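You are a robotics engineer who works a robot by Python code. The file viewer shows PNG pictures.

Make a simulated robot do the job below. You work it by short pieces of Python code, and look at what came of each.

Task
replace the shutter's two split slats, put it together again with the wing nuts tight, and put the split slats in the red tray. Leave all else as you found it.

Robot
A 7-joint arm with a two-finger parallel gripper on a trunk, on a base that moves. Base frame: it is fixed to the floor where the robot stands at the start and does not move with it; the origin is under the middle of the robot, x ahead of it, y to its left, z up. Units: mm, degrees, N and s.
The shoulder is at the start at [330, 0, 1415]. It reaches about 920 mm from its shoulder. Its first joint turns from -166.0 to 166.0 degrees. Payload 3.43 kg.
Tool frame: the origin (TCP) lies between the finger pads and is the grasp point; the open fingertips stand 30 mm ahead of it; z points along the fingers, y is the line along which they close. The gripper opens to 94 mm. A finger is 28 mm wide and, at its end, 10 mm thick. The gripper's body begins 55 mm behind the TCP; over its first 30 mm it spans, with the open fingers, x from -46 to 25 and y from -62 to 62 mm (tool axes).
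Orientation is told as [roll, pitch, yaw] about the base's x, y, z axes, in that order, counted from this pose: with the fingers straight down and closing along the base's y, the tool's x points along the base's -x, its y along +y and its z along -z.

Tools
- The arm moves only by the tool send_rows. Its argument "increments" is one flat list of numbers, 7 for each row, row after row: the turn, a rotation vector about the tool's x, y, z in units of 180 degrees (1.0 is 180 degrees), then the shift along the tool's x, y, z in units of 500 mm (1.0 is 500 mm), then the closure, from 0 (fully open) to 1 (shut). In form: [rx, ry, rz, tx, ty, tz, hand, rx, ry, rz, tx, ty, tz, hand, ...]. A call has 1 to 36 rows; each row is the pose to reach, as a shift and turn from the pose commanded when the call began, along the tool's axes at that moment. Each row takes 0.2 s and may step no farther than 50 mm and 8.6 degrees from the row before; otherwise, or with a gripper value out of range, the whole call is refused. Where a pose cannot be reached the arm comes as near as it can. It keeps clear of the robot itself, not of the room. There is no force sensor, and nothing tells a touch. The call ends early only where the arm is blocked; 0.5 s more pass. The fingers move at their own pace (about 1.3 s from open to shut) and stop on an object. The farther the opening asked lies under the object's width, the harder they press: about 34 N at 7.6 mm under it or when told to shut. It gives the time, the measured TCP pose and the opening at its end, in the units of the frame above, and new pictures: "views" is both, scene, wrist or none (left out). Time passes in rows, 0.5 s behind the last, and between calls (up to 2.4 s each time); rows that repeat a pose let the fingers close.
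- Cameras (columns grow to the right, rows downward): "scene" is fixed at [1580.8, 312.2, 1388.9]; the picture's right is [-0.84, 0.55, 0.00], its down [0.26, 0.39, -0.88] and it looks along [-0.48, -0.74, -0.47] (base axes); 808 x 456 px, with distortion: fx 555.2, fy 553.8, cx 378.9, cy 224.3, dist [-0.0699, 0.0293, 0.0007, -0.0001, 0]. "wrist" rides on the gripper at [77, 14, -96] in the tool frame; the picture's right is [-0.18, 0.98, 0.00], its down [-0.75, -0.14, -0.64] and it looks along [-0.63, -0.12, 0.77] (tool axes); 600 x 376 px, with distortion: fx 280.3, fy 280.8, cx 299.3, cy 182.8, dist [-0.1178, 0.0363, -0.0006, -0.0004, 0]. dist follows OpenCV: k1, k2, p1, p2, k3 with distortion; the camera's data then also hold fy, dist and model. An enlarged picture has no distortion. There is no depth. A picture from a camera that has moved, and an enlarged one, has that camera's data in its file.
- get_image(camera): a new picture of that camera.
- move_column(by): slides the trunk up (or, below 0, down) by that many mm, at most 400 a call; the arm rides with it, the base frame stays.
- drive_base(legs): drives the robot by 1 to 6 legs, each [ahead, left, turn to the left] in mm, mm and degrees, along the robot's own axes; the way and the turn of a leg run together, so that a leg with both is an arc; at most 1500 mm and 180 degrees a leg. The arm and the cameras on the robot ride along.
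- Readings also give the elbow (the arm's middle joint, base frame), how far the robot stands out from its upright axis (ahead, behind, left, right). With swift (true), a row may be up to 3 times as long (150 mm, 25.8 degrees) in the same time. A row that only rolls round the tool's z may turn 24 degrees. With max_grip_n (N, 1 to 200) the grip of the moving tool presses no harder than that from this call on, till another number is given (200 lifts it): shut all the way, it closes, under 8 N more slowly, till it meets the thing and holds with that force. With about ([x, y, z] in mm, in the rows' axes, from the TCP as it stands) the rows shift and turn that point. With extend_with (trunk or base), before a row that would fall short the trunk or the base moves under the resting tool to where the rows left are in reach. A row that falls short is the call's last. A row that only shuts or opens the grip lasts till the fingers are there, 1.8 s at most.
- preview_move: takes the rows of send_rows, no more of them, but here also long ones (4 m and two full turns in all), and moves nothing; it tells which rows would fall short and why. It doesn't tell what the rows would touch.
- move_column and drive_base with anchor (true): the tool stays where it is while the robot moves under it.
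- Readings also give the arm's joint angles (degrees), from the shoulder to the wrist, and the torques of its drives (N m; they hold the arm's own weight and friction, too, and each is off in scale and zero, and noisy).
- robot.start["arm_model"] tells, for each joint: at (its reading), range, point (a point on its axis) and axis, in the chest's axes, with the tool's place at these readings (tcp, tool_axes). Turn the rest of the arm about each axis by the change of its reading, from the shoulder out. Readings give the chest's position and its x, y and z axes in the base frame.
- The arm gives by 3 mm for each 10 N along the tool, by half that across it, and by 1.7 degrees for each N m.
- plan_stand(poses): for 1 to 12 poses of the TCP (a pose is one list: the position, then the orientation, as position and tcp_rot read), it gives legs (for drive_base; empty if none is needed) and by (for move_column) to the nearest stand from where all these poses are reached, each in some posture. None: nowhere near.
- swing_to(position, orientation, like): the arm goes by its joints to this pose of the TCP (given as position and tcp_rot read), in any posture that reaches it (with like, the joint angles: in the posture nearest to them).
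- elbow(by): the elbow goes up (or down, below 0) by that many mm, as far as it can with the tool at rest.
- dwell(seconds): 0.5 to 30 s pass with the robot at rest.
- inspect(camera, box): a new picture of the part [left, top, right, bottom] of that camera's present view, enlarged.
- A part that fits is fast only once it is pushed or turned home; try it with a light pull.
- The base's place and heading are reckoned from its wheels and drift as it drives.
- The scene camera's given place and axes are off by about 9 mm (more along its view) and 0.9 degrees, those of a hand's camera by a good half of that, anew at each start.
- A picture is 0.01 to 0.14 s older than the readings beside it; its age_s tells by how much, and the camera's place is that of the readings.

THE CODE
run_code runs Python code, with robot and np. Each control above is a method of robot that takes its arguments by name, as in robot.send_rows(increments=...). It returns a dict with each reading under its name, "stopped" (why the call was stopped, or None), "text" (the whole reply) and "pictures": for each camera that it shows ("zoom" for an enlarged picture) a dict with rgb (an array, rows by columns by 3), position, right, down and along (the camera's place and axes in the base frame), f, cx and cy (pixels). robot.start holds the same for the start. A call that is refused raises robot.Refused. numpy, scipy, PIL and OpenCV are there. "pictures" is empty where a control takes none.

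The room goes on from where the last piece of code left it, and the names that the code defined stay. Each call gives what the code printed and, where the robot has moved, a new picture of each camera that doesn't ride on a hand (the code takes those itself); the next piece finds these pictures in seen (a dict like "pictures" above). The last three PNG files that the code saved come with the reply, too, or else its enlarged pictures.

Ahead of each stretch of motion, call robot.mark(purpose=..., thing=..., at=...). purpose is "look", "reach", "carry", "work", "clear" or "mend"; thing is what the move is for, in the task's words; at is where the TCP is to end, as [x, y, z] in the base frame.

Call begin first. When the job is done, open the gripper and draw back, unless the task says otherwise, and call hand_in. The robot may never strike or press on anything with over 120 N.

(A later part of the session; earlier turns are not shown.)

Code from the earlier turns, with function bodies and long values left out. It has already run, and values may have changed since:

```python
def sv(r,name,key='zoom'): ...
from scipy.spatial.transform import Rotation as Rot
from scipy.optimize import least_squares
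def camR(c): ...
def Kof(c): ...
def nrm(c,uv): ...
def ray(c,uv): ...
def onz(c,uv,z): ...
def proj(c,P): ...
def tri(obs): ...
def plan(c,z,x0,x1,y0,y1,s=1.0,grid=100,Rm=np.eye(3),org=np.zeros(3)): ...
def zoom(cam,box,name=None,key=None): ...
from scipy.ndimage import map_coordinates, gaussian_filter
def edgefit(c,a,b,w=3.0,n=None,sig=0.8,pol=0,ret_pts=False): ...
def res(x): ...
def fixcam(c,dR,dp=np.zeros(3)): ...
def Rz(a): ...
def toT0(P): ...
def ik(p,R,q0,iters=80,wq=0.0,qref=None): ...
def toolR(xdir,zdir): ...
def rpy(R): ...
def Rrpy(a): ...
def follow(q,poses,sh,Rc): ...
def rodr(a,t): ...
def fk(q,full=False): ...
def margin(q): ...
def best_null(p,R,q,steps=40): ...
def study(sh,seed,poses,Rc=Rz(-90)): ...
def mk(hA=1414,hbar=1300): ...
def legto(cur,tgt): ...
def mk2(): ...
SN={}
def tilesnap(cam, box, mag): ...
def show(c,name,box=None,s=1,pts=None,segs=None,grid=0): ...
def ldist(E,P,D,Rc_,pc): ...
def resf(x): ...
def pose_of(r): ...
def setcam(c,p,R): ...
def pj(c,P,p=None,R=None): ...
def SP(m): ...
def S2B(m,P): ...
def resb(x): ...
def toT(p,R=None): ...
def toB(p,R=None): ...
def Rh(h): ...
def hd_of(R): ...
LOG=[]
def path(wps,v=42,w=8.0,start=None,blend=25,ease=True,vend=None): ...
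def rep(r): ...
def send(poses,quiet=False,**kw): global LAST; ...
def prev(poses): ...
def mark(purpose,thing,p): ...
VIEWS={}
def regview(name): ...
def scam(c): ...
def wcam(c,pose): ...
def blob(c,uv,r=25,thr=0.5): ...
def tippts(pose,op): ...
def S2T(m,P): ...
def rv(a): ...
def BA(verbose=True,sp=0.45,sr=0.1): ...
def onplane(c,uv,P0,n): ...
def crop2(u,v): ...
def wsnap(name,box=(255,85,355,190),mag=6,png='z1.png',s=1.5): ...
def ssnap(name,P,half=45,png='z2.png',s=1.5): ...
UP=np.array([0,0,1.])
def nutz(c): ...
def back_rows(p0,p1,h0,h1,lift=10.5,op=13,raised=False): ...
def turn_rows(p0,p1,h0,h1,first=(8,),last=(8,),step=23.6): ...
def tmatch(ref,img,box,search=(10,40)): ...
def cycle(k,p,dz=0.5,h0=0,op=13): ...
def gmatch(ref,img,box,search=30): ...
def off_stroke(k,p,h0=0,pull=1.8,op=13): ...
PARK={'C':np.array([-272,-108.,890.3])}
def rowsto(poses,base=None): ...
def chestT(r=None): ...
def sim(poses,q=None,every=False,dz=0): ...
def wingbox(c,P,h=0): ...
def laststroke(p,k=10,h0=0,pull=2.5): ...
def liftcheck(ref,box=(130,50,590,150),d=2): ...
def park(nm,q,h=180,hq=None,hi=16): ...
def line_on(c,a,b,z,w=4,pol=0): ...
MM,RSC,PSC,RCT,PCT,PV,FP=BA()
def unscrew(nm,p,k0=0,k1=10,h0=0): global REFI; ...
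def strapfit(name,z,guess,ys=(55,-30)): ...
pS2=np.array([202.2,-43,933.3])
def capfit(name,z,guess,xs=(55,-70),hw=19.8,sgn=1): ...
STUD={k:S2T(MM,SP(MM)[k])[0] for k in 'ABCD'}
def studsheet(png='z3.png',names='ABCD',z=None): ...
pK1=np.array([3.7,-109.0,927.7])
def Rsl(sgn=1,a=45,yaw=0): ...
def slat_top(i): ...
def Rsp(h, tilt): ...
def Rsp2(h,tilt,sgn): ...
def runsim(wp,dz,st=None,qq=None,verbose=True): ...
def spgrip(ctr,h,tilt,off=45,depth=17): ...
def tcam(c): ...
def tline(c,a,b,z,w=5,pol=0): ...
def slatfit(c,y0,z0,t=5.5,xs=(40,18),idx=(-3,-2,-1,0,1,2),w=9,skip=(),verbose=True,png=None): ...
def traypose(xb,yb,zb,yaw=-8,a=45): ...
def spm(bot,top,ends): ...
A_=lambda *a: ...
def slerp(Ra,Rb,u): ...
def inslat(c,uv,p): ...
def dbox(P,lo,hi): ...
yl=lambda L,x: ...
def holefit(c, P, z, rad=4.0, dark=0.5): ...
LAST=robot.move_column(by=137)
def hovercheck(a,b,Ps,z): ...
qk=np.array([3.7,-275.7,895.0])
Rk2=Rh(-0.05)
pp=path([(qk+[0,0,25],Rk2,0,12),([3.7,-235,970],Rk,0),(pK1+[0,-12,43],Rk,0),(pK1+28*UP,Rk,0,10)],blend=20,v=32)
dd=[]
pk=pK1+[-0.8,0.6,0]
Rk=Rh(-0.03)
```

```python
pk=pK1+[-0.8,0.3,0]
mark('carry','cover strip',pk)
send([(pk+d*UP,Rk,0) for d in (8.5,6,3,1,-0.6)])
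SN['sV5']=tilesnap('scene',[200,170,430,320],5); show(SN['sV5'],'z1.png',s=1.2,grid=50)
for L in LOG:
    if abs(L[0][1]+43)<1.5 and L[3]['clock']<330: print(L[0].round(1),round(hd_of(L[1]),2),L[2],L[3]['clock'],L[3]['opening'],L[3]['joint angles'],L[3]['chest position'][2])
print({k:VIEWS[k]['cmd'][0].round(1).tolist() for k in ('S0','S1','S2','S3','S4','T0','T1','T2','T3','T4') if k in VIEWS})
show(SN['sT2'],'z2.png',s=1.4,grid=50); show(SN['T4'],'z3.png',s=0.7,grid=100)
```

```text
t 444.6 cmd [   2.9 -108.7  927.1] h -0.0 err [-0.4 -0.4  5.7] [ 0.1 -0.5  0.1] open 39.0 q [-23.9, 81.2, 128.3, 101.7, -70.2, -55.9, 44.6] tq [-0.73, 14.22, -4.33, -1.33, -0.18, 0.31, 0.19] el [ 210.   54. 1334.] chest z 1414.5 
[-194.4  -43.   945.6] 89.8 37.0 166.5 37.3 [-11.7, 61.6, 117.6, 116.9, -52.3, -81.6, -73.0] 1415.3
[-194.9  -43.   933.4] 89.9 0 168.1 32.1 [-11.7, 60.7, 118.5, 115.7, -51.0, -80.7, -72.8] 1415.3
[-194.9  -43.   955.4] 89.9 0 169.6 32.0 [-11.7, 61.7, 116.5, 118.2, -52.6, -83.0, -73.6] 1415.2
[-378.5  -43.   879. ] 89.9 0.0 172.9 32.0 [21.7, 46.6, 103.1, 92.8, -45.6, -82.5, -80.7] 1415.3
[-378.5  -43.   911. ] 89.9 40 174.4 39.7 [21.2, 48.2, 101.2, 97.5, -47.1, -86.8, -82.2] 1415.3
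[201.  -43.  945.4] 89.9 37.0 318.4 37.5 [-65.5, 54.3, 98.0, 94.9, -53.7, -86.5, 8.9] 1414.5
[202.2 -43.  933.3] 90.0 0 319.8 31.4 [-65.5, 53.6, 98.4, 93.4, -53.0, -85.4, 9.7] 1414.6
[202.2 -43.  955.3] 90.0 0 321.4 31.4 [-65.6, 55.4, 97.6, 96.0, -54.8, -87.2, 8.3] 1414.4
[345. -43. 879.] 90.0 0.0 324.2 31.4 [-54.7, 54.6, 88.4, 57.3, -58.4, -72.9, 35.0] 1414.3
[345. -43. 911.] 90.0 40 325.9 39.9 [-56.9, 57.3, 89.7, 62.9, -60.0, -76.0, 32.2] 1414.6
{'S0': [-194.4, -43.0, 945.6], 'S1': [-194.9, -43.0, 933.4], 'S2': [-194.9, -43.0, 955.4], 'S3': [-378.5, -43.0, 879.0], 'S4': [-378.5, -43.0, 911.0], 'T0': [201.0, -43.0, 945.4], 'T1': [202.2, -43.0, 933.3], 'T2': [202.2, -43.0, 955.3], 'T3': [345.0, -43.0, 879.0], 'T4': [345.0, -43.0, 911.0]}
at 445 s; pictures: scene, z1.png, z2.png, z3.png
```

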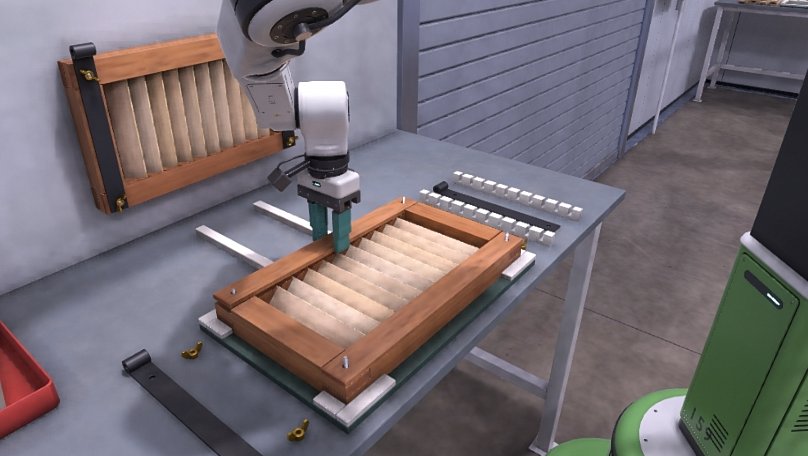

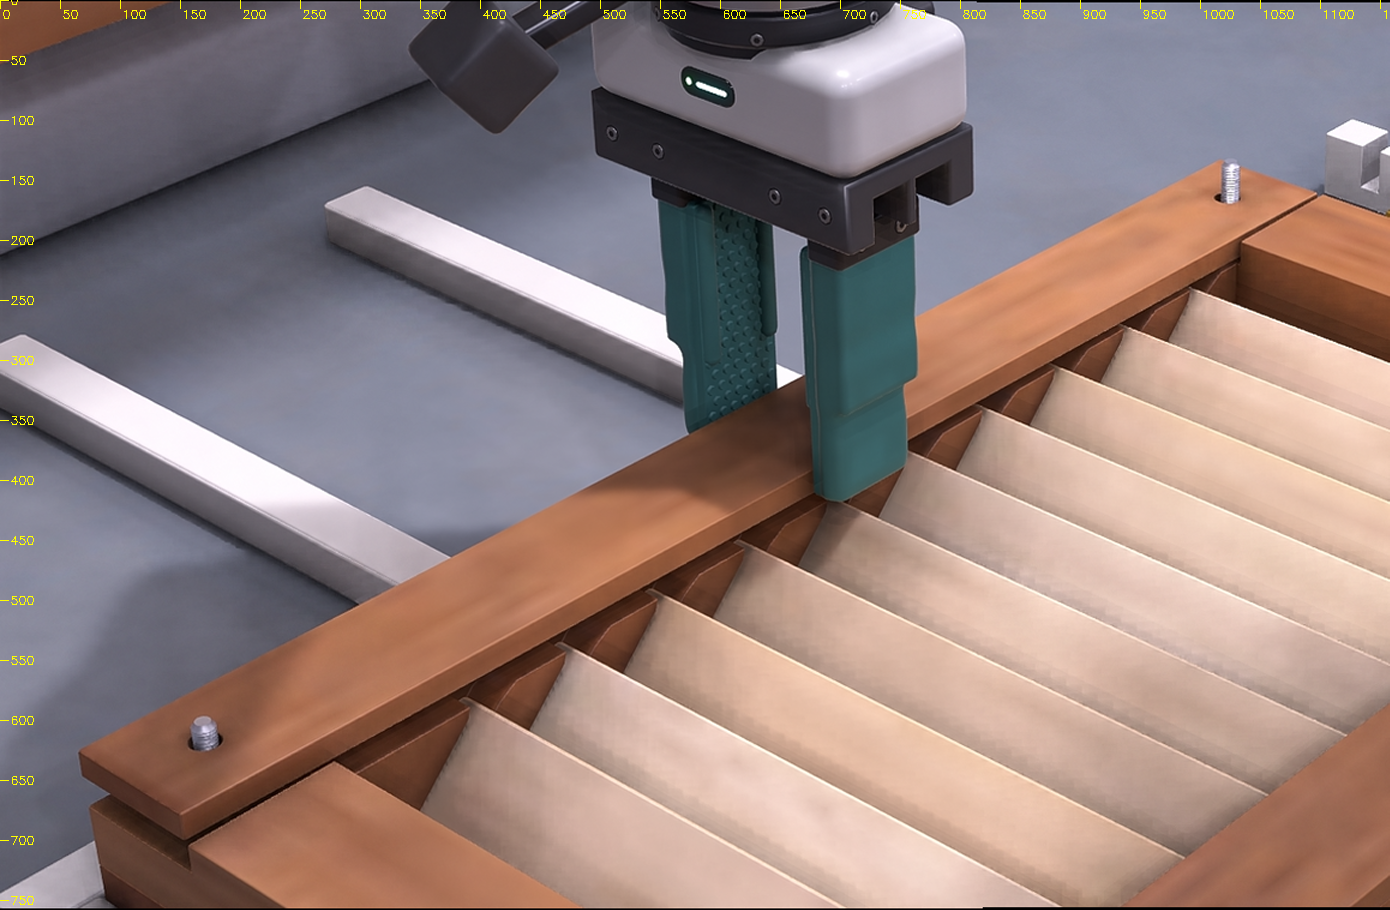

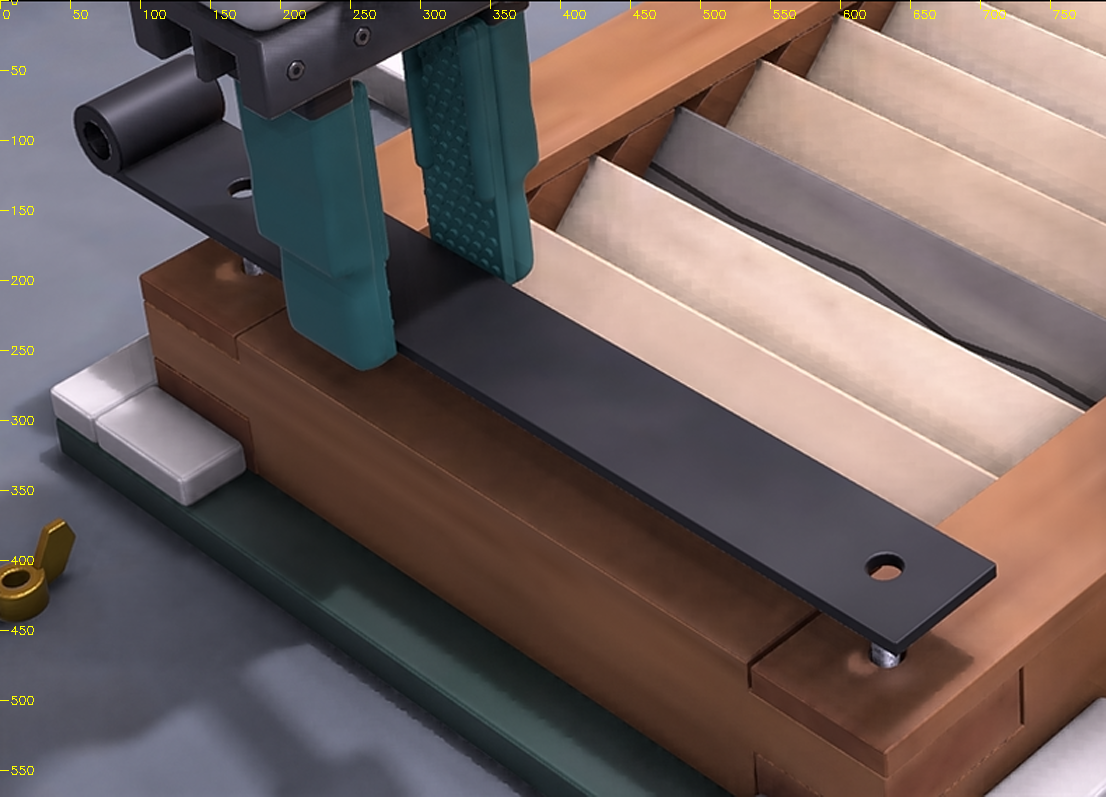

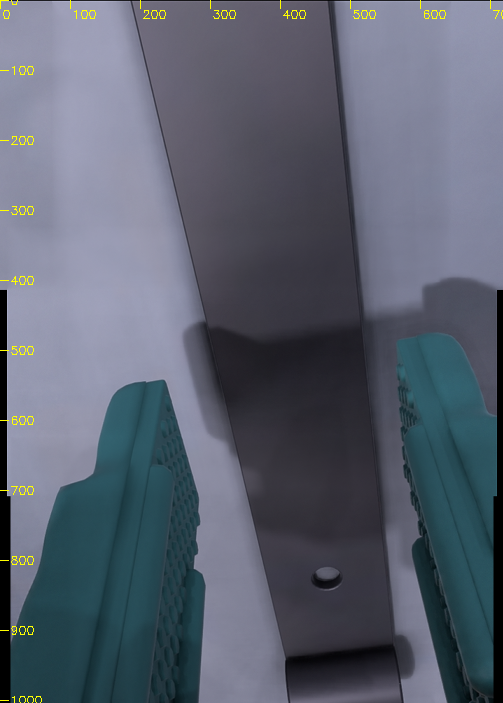

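```python
pk=pK1+[-0.8,-0.25,0]; Rk=Rh(-0.2)
mark('mend','cover strip',pk)
send([(pk+[0,0.4,5.2],Rh(-0.08),0),(pk+5.2*UP,Rk,0),(pk+4*UP,Rk,0),(pk+2*UP,Rk,0),(pk-0.3*UP,Rk,0)])
SN['sV6']=tilesnap('scene',[200,170,430,320],5); show(SN['sV6'],'z1.png',s=1.2,grid=50)
```

```text
t 445.9 cmd [   2.9 -109.2  927.4] h -0.2 err [-1.4  0.1  1.1] [0.  0.4 0.2] open 39.0 q [-24.5, 80.6, 128.3, 101.3, -70.4, -55.1, 45.7] tq [-0.19, 16.69, -5.92, -0.02, -0.67, -0.11, 0.06] el [ 211.   59. 1329.] chest z 1414.2
at 446 s; pictures: scene, z1.png
```

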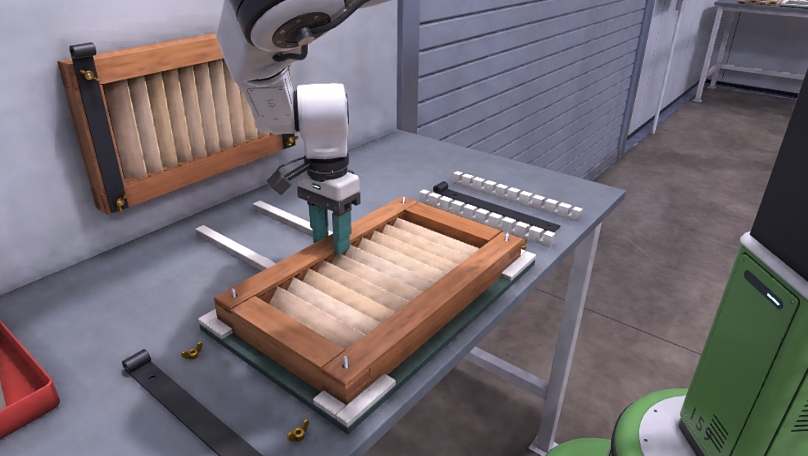

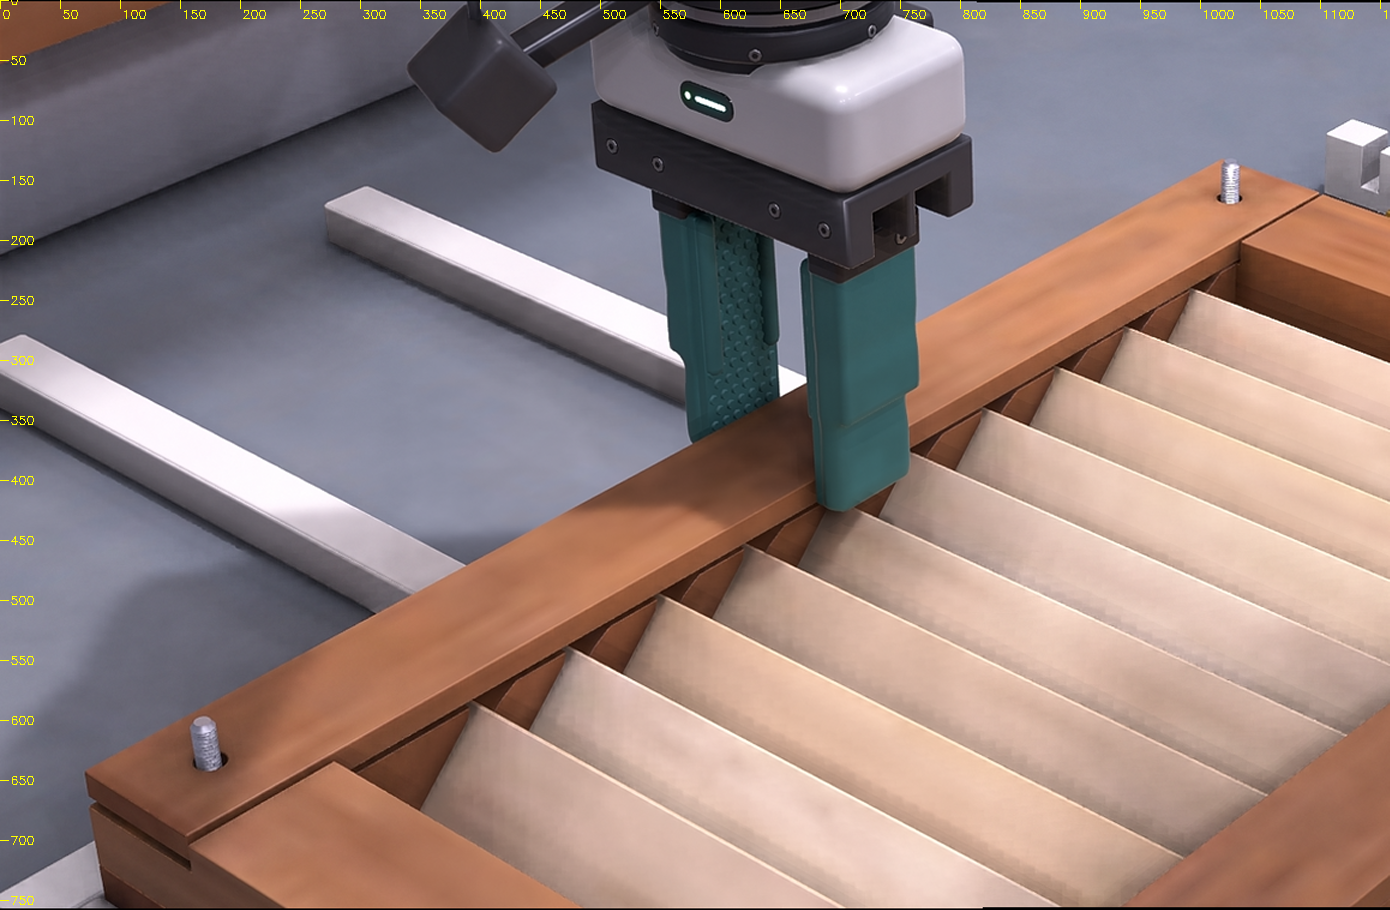

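```python
qs=PARK['sAB']; Rs_=Rh(90)
mark('clear','cover strip',pk+20*UP)
pp=path([(pk+28*UP,Rk,48,14),([300,-52,962],Rh(82),40),(qs+32*UP,Rs_,40,18)],start=(pk,Rk,48),blend=22,v=42)
s_=sim(pp); print(all(o[1] for o in s_),s_[-1][0].round(0))
send([(pk,Rk,48)]+pp[:1],quiet=True)
SN['sV7']=tilesnap('scene',[200,170,430,320],5); show(SN['sV7'],'z1.png',s=1.2,grid=50)
```

```text
True [-50.  76. 122.  61. -93. -55.  27.]
at 447 s; pictures: scene, z1.png
```

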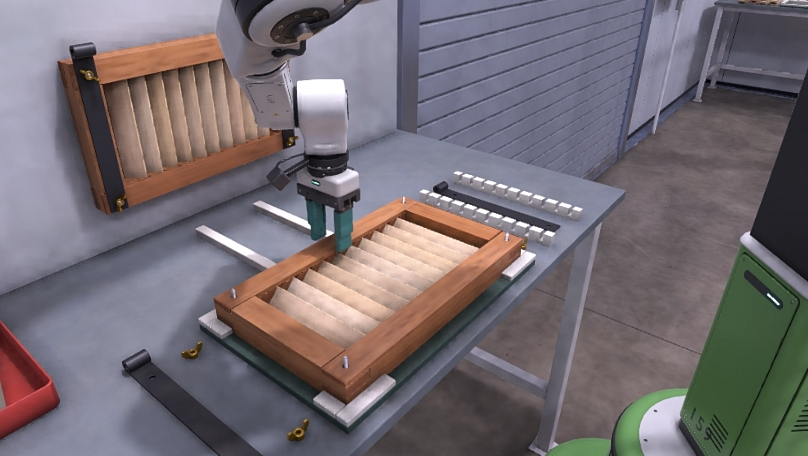

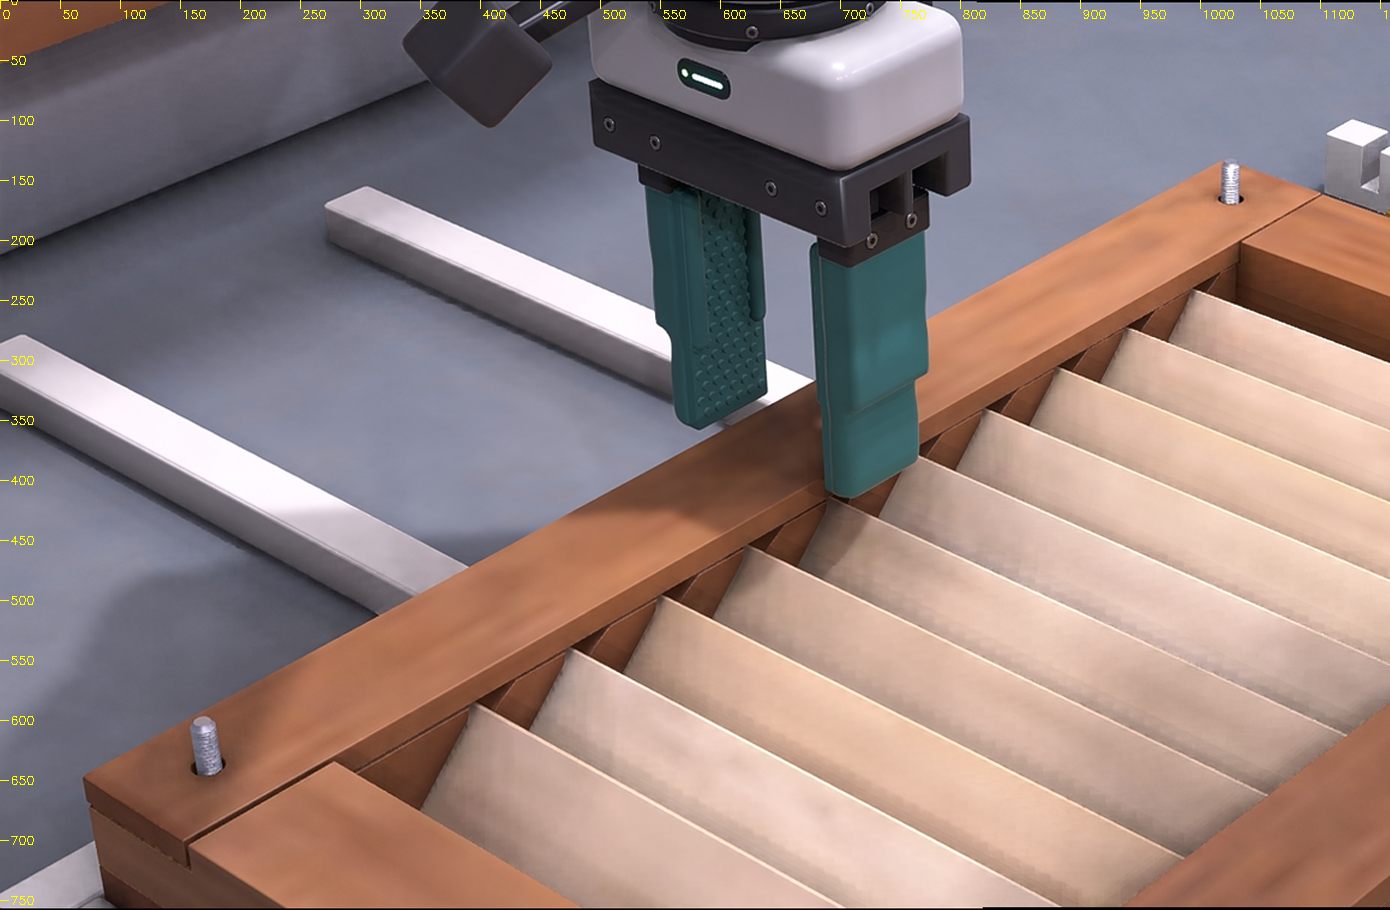

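```python
mark('reach','hinge strap',qs); send(pp[1:])
c=wsnap('W0',box=(215,0,400,250),mag=4,png='z1.png',s=0.9)
strapfit('W0',852.8,(345,-43)); strapfit('T4',852.8,(345,-43))
for n in ('W0','T4'):
    o=holefit(wcam(SN[n],VIEWS[n]['cmd']),(345,-109.8),852.8); print(n,o[0].round(2),o[1])
```

```text
t 450.9 cmd [345. -43. 911.] h 90.0 err [0.2 0.2 2.2] [0.2 0.  0. ] open 40.1 q [-49.7, 76.4, 122.8, 61.4, -93.0, -55.1, 27.2] tq [0.36, 21.47, -5.49, -2.23, -0.82, 0.0, 0.16] el [ 245.  210. 1305.] chest z 1412.1 
[[329.52, 12.0, 852.8], [329.66, -72.97, 852.8]] -89.91 0.07
[[361.9, 11.87, 852.8], [361.08, -63.15, 852.8]] -90.63 1.57
centre 345.4763985477499 heading 89.75233117399752
[[330.13, 12.01, 852.8], [330.22, -72.92, 852.8]] -89.94 0.07
[[361.53, 11.91, 852.8], [362.37, -73.11, 852.8]] -89.43 3.06
centre 346.12926910008275 heading 90.31305047538116
W0 [ 345.39 -108.15] 3.98
T4 [ 345.95 -109.16] 3.98
at 451 s; pictures: scene, z1.png
```

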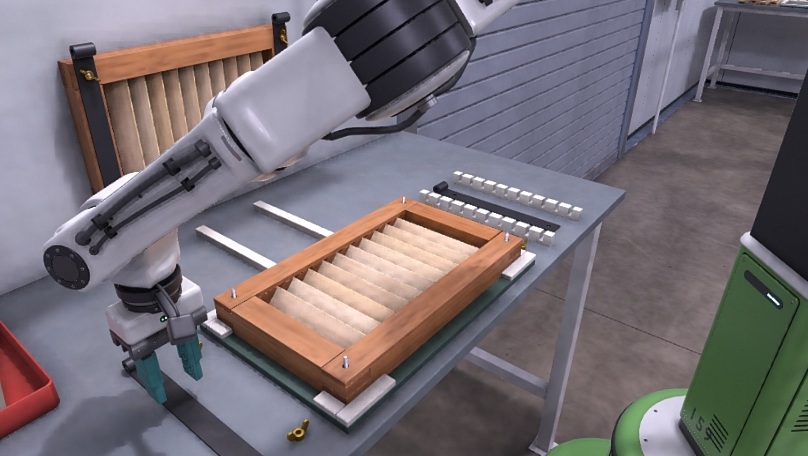

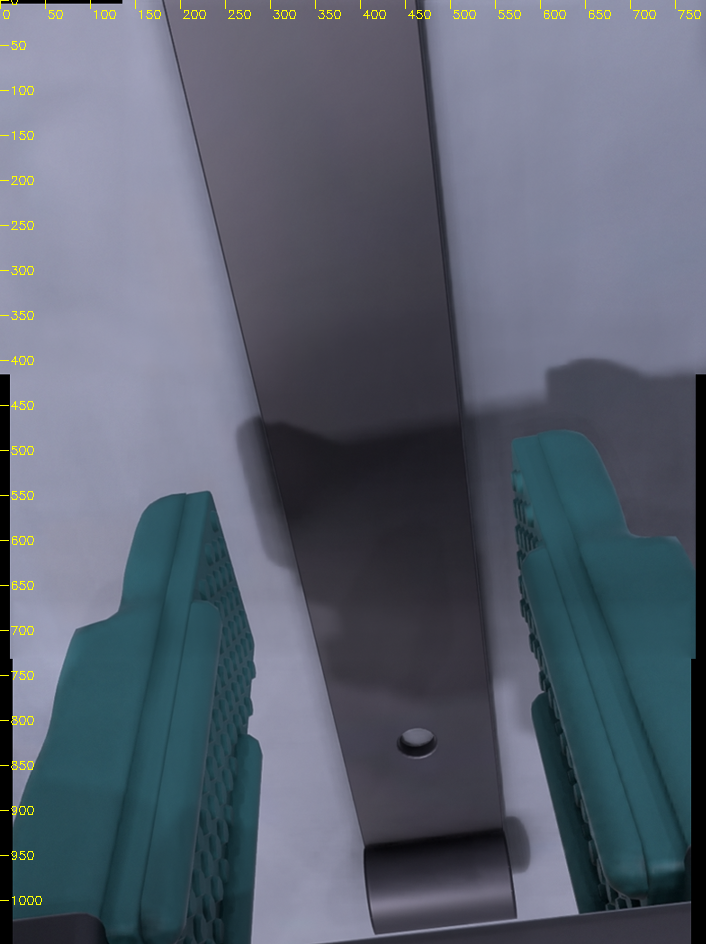

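```python
qs=np.array([345.5,-42.6,878.8]); Rs_=Rh(90.05)
mark('reach','hinge strap',qs)
send([(qs+23*UP,Rs_,39),(qs+12*UP,Rs_,38),(qs+4*UP,Rs_,38),(qs,Rs_,37),(qs,Rs_,0)])
assert 30<LAST['opening']<33.5
Rs2=Rh(90.0)
mark('carry','hinge strap',pS2)
pp=path([(qs+[0,0,20],Rs_,0,10),([325,-43,968],Rs2,0),(pS2+[14,0,34],Rs2,0),(pS2+22*UP,Rs2,0,10)],blend=20,v=28)
send(pp)
SN['sW2']=tilesnap('scene',[190,250,385,390],4); show(SN['sW2'],'z1.png',s=1.4,grid=50)
hovercheck('sW2','sT2',[STUD['A'],STUD['B']],928.9)
c=wsnap('W2',box=(215,0,400,290),mag=4,png='z3.png',s=0.9)
for n in ('W2','T2'):
    o=holefit(wcam(SN[n],VIEWS[n]['cmd']),STUD['A'],928.9); print(n,o[0].round(2),o[1])
```

```text
t 452.7 cmd [345.5 -42.6 878.8] h 90.0 err [-1.4  0.6  1.7] [-0.1 -0.1 -0. ] open 31.8 q [-48.6, 72.2, 122.4, 56.3, -92.0, -53.5, 29.7] tq [0.05, 20.34, -4.85, -2.66, -0.44, -0.16, 0.11] el [ 236.  202. 1283.] chest z 1412.1 
t 455.4 cmd [202.2 -43.  955.3] h 90.0 err [-0.8 -1.9  2.6] [-0.2 -0.1 -0.1] open 31.8 q [-50.3, 85.1, 126.6, 94.0, -80.8, -53.9, -6.5] tq [0.33, 19.4, -7.23, -0.62, -0.85, -0.2, 0.01] el [ 258.  215. 1358.] chest z 1413.9 
now [ 200.8 -111.8] 3.74 ref [ 202.4  -108.22] 3.84 diff [-1.59 -3.58] stud [ 201.472 -109.515]
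now [201.15 108.15] 4.04 ref [202.43 111.23] 4.04 diff [-1.27 -3.08] stud [201.85 109.85]
W2 [ 202.13 -108.09] 3.96
T2 [ 202.23 -107.73] 3.98
at 455 s; pictures: scene, z1.png, z2.png, z3.png
```

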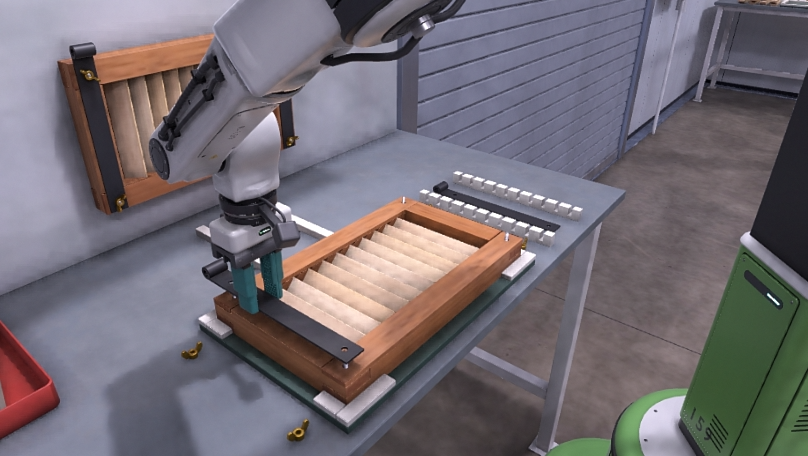

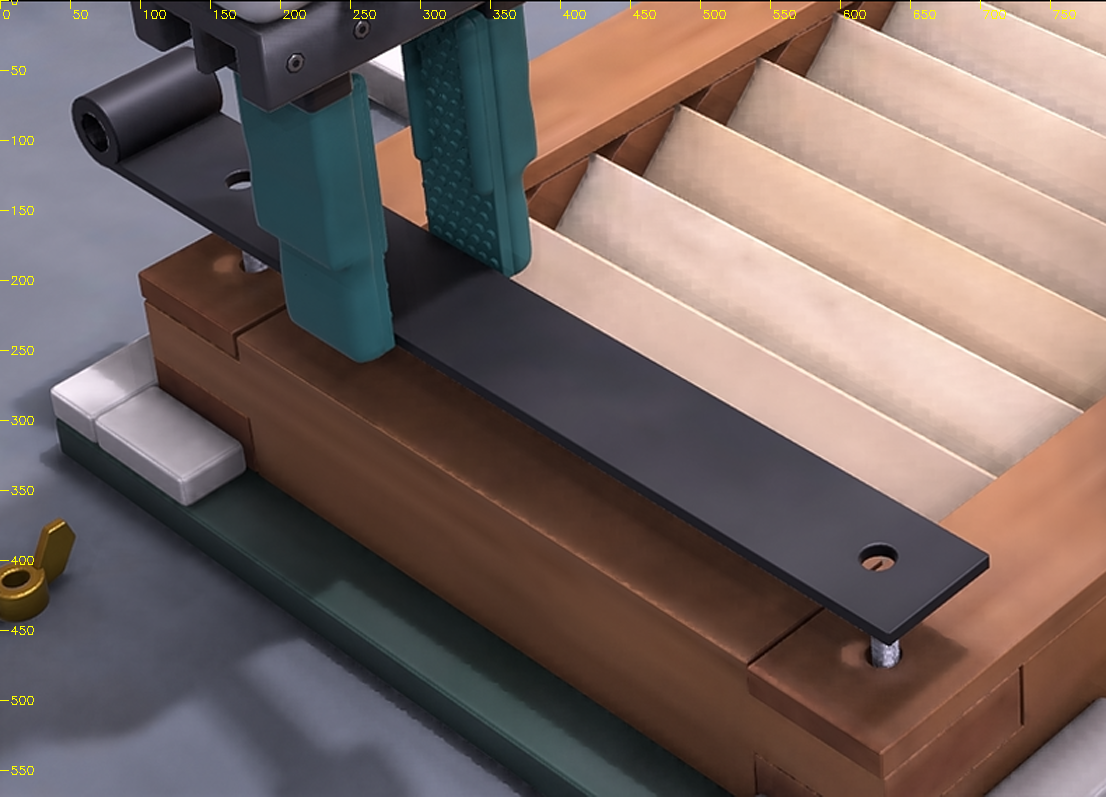

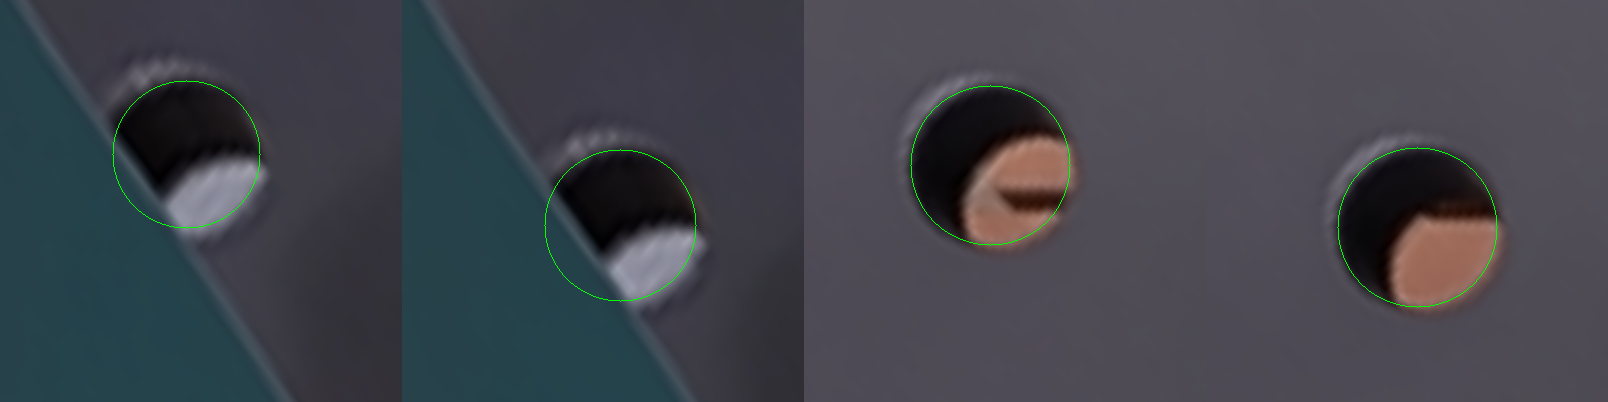

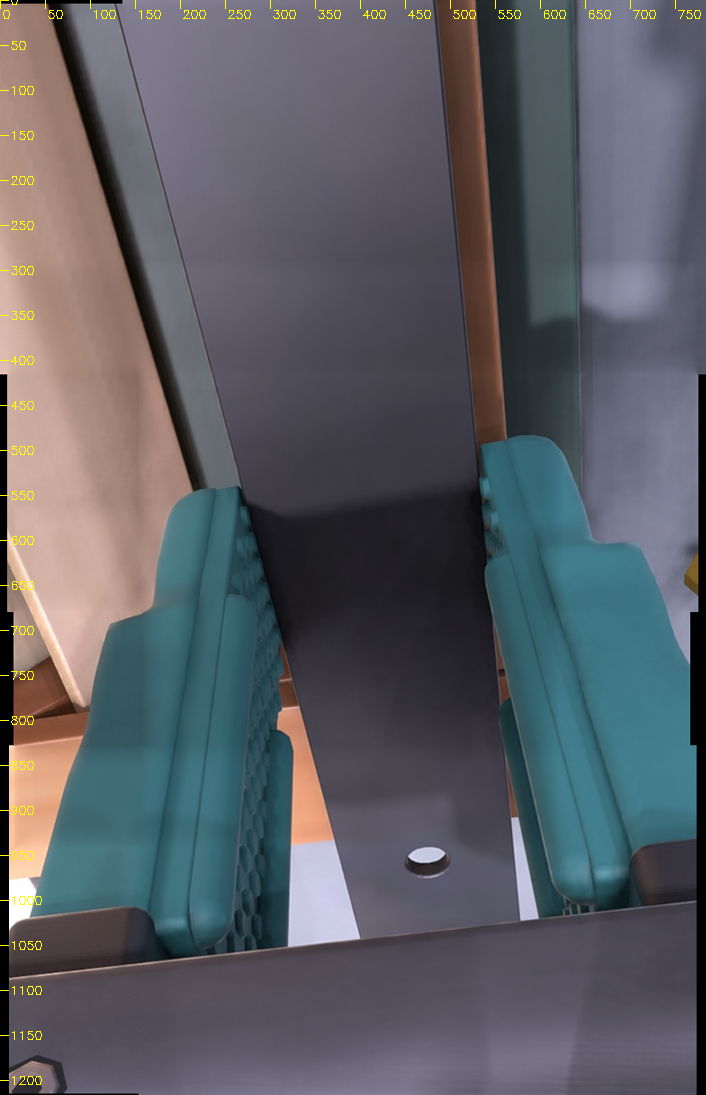

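```python
def rect(c,P,z,half=(10,10),res=0.1):
    X,Y=np.meshgrid(P[0]+np.arange(-half[0],half[0]+1e-6,res),P[1]+np.arange(-half[1],half[1]+1e-6,res)); uv=pj(c,np.c_[X.ravel(),Y.ravel(),np.full(X.size,z)])
    return np.stack([map_coordinates(c['rgb'][...,k].astype(float),[uv[:,1],uv[:,0]],order=1).reshape(X.shape) for k in range(3)],-1).clip(0,255).astype(np.uint8)
SN['W2b']=tilesnap('wrist',[100,0,520,290],3); regview('W2b')
print(SN['T2']['rgb'].shape,SN['T2']['f'])
show(SN['W2b'],'z1.png',s=0.9,grid=50); show(SN['T2'],'z2.png',s=0.9,grid=50)
```

```text
(1004, 719, 3) 1121.2
at 455 s; pictures: z1.png, z2.png
```

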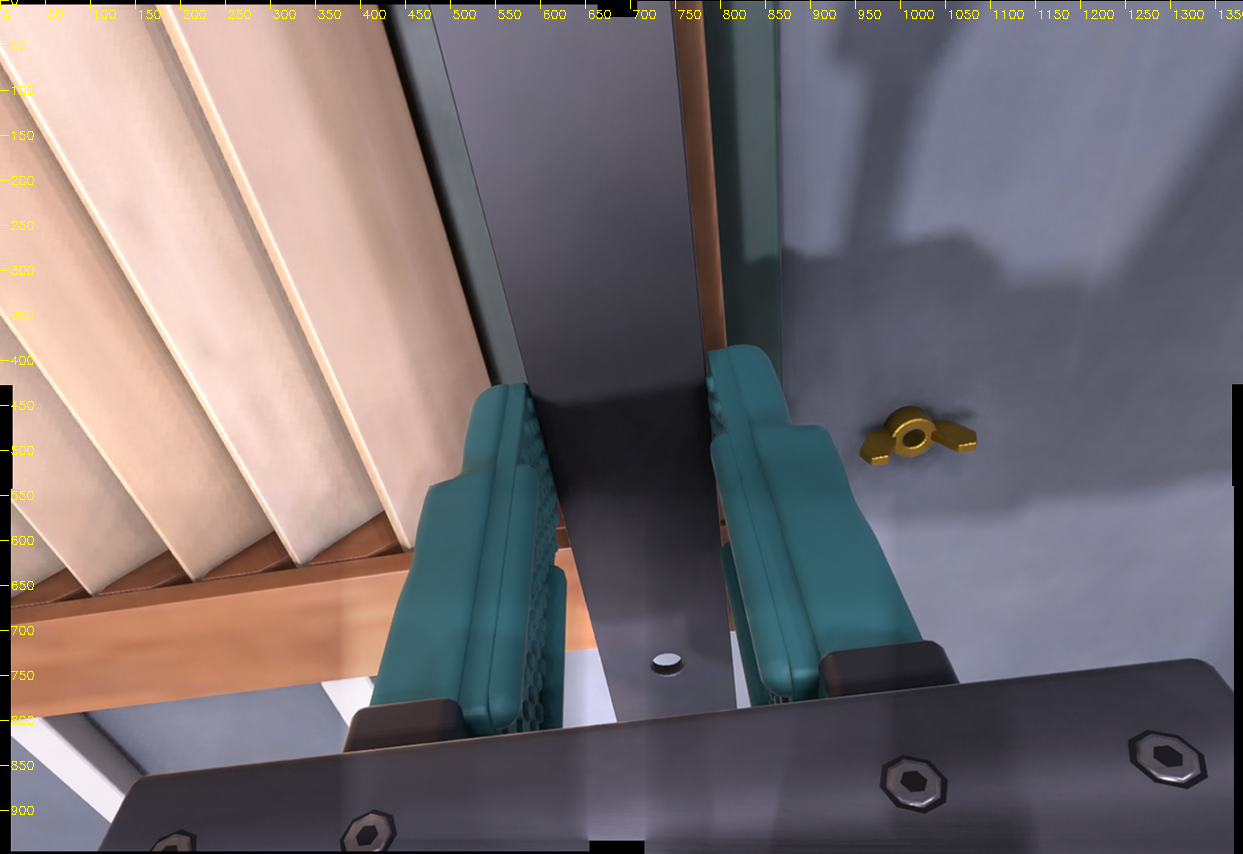

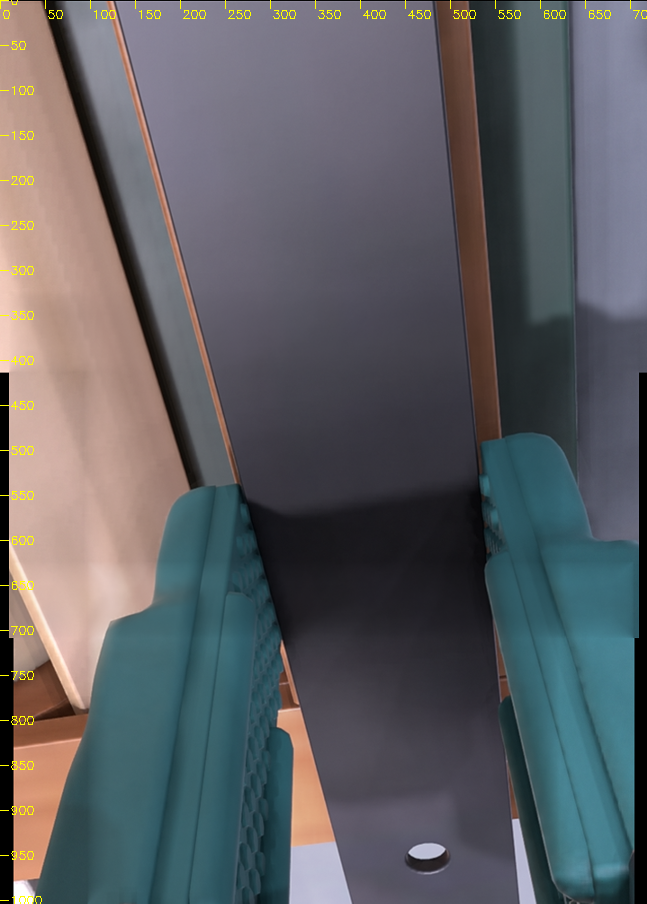

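```python
def posediff(now,ref,segs,snow,sref,holes,zh,verbose=True):
    """segs: (a,b,z) pixel segments in the ref wrist mosaic with their heights; returns shift and turn of the tool relative to the ref"""
    pose=VIEWS[ref]['cmd']; cr=wcam(SN[ref],pose); cn=wcam(SN[now],pose); obs=[]; sg=[]
    for a,b,z in segs:
        P,an,sd=line_on(cr,a,b,z,w=5); a2,b2=pj(cn,P); E,sd2,m,n=edgefit(cn,a2,b2,w=13,sig=1.0)
        if verbose: print(round(sd,2),round(sd2,2),end='; ')
        if sd<0.6 and sd2<0.6: obs.append((P,E)); sg.append(E[:,:2]*cn['f']+[cn['cx'],cn['cy']])
    H=[]
    for P in holes:
        o1=holefit(scam(SN[snow]),P,zh)[0]; o2=holefit(scam(SN[sref]),P,zh)[0]; H.append((np.r_[o1,zh],np.r_[o2,zh]))
    cs=scam(SN[snow])
    def res(x):
        dR=Rot.from_rotvec(np.radians(x[3:6])).as_matrix(); p=pose[0]+x[:3]; R=dR@pose[1]; pc=p+R@PCT; Rc=R@RCT; o=[]
        for P,E in obs:
            n=Rc.T@np.cross(P[0]-pc,P[1]-pc); n/=np.linalg.norm(n[:2]); o+=list(E@n*cn['f']/1.5)
        for h1,h2 in H:
            Q=p+dR@(h2-pose[0]+[0,x[6],x[7]]); o+=list((pj(cs,Q)-pj(cs,h1))[0]/0.6)
        return np.r_[o,x[3:6]/0.2,x[6]/0.5,x[7]/0.3]
    s=least_squares(res,np.zeros(8),loss='soft_l1'); print('\nshift',s.x[:3].round(2),'turn',s.x[3:6].round(2),'in hand',s.x[6:].round(2),s.fun.round(1))
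    dR=Rot.from_rotvec(np.radians(s.x[3:6])).as_matrix()
    for h1,h2 in H: print('hole moved',(pose[0]+s.x[:3]+dR@(h2-pose[0]+[0,s.x[6],s.x[7]])-h2).round(2))
    show(SN[now],'z1.png',s=0.9,segs=sg); return s.x
A9=lambda *a: np.array(a,float)/0.9
segsT=[(A9(469,20),A9(498,420),903.7),(A9(570,20),A9(576,430),857),(A9(50,20),A9(182,470),868),(A9(3,742),A9(50,736),903.7),(A9(276,846),A9(330,842),903.7),(A9(10,560),A9(70,700),896)]
x=posediff('W2','T2',segsT,'sW2','sT2',[STUD['A'],STUD['B']],928.9)
```

```text
0.06 0.08; 1.4 1.47; 0.08 0.09; Traceback (most recent call last):
  File "code141", line 5, in posediff
    P,an,sd=line_on(cr,a,b,z,w=5); a2,b2=pj(cn,P); E,sd2,m,n=edgefit(cn,a2,b2,w=13,sig=1.0)
            ~~~~~~~^^^^^^^^^^^^^^
  File "code58", line 3, in line_on
    E,sd,m,n=edgefit(c,a,b,w=w,sig=1.0,pol=pol); uv=E[:,:2]*c['f']+[c['cx'],c['cy']]; P=onz(c,uv,z); d=P[1]-P[0]
             ~~~~~~~^^^^^^^^^^^^^^^^^^^^^^^^^^^
  File "code8", line 17, in edgefit
    X=nrm(c,pts)[:,:2]
      ~~~^^^^^^^
  File "code4", line 13, in nrm
    x=cv2.undistortPointsIter(uv,Kof(c),d,None,None,(cv2.TERM_CRITERIA_COUNT|cv2.TERM_CRITERIA_EPS,50,1e-10)).reshape(-1,2)
      ~~~~~~~~~~~~~~~~~~~~~~~^^^^^^^^^^^^^^^^^^^^^^^^^^^^^^^^^^^^^^^^^^^^^^^^^^^^^^^^^^^^^^^^^^^^^^^^^^^^^^^^
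cv2.error: OpenCV(4.12.0) /io/opencv/modules/calib3d/src/undistort.dispatch.cpp:347: error: (-215:Assertion failed) CV_IS_MAT(_src) && CV_IS_MAT(_dst) && (_src->rows == 1 || _src->cols == 1) && (_dst->rows == 1 || _dst->cols == 1) && _src->cols + _src->rows - 1 == _dst->rows + _dst->cols - 1 && (CV_MAT_TYPE(_src->type) == CV_32FC2 || CV_MAT_TYPE(_src->type) == CV_64FC2) && (CV_MAT_TYPE(_dst->type) == CV_32FC2 || CV_MAT_TYPE(_dst->type) == CV_64FC2) in function 'cvUndistortPointsInternal'
at 455 s; pictures: none, as the robot has not moved
```

```python
show(SN['T2'],'z2.png',box=(0,700,400,1004),s=3,grid=20)
segsT=[(A9(469,20),A9(498,420),903.7),(A9(50,20),A9(182,470),868),(A9(16,741),A9(50,737),903.7),(A9(276,846),A9(330,842),903.7),(A9(16,716),A9(50,712),896.7),(A9(16,562),A9(68,695),896)]
good=[]
for sgm in segsT:
    try: line_on(wcam(SN['T2'],VIEWS['T2']['cmd']),*sgm,w=5); good.append(sgm)
    except Exception: print('skip',sgm)
x=posediff('W2','T2',good,'sW2','sT2',[STUD['A'],STUD['B']],928.9)
```

```text
skip (array([ 17.778, 823.333]), array([ 55.556, 818.889]), 903.7)
0.06 0.08; 0.08 0.09; 0.11 0.02; 1.19 0.41; 1.17 0.1; 
shift [-0.95 -1.4   0.17] turn [ 0.02 -0.13 -0.04] in hand [-1.17  0.4 ] [-0.3  0.1 -0.   0.8  0.4  0.5  0.1  0.9  0.1 -0.   0.1 -0.6 -0.2 -2.3  1.3]
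hole moved [-0.94 -2.57  0.55]
hole moved [-0.79 -2.57  0.62]
at 455 s; pictures: z2.png, z1.png
```

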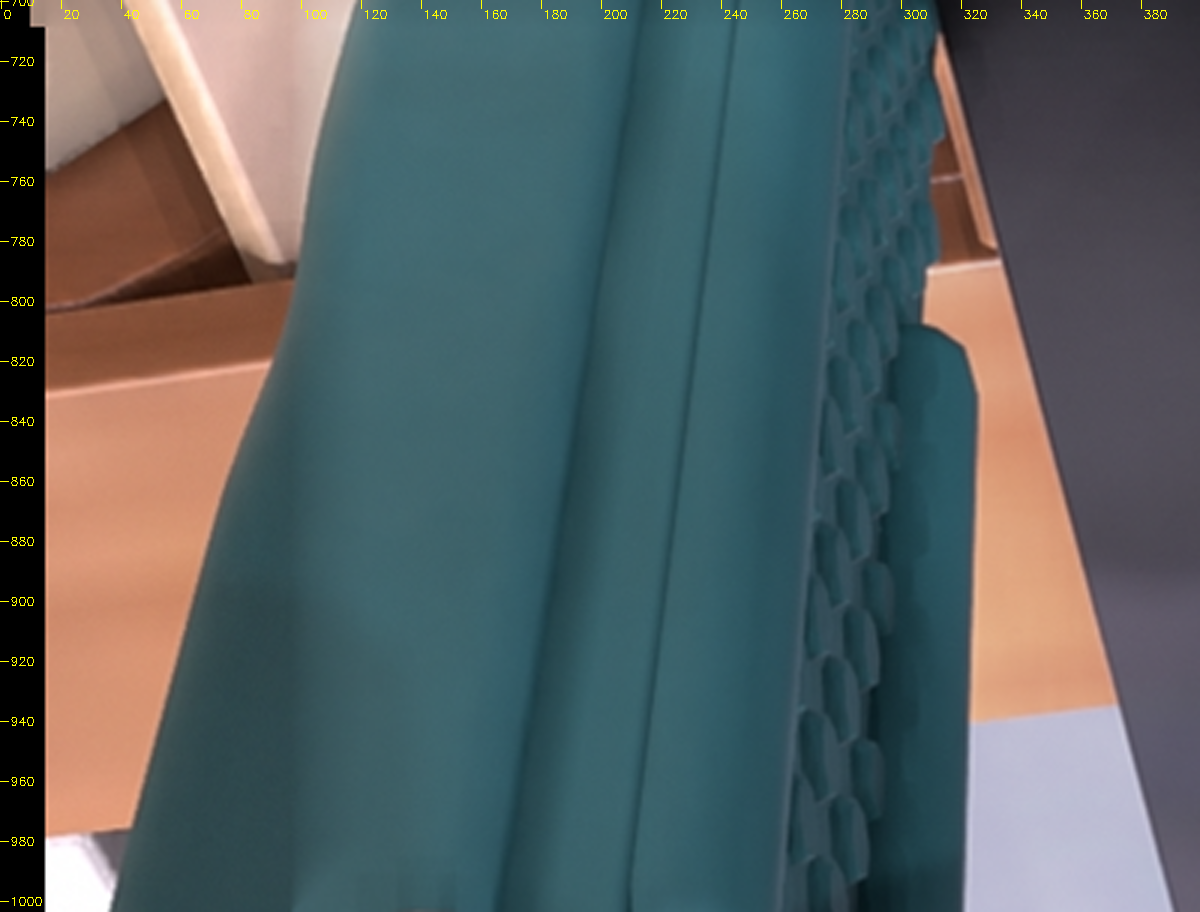

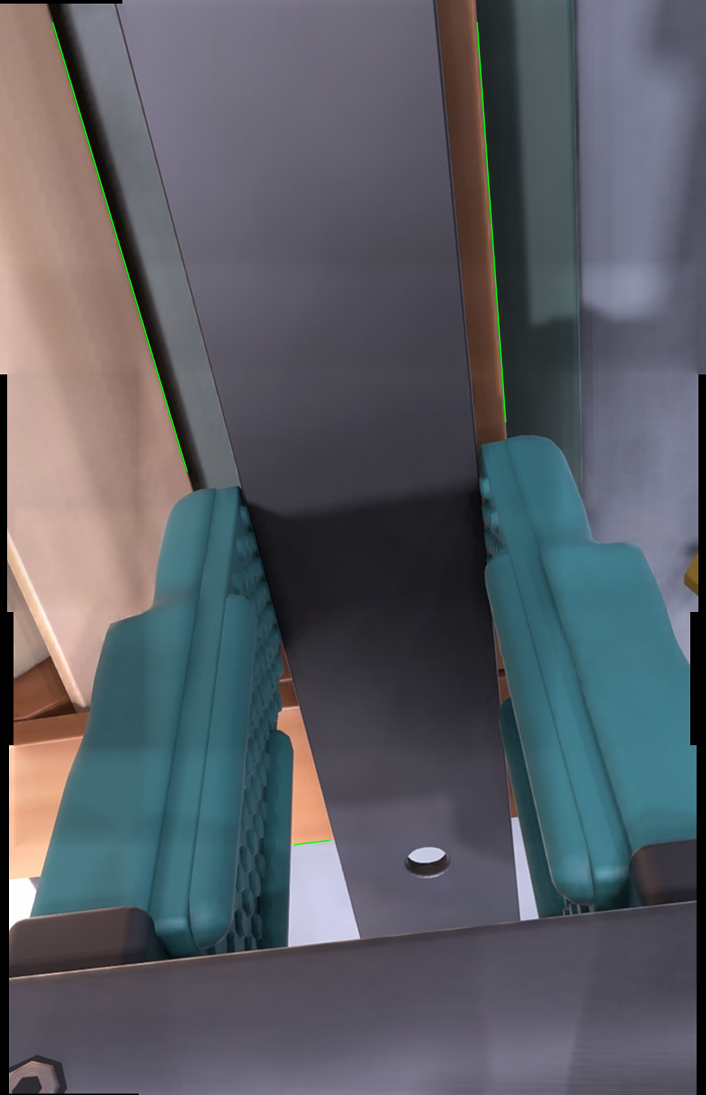

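```python
ps=pS2+[0.5,1.8,0]
mark('carry','hinge strap',ps)
send([(ps+18.5*UP,Rs2,0),(ps+15*UP,Rs2,0)])
SN['sW3']=tilesnap('scene',[190,250,385,390],4); show(SN['sW3'],'z1.png',s=1.4,grid=50)
for P in (STUD['A'],STUD['B']): o=holefit(scam(SN['sW3']),P,922.2); print(o[0].round(2),o[1],P[:2])
c=wsnap('W3',box=(270,200,370,263),mag=6,png='z2.png',s=1.6)
```

```text
t 456.1 cmd [202.7 -41.2 948.3] h 90.0 err [ 0.4 -2.4  1.2] [-0.1 -0.1 -0.1] open 31.8 q [-50.3, 84.3, 127.0, 93.2, -80.3, -53.6, -6.1] tq [0.23, 18.91, -7.33, -1.24, -0.93, -0.09, -0.01] el [ 257.  217. 1353.] chest z 1413.9 
[ 202.21 -110.26] 3.16 [ 201.472 -109.515]
[202.48 110.18] 4.07 [201.85 109.85]
at 456 s; pictures: scene, z1.png, z2.png
```

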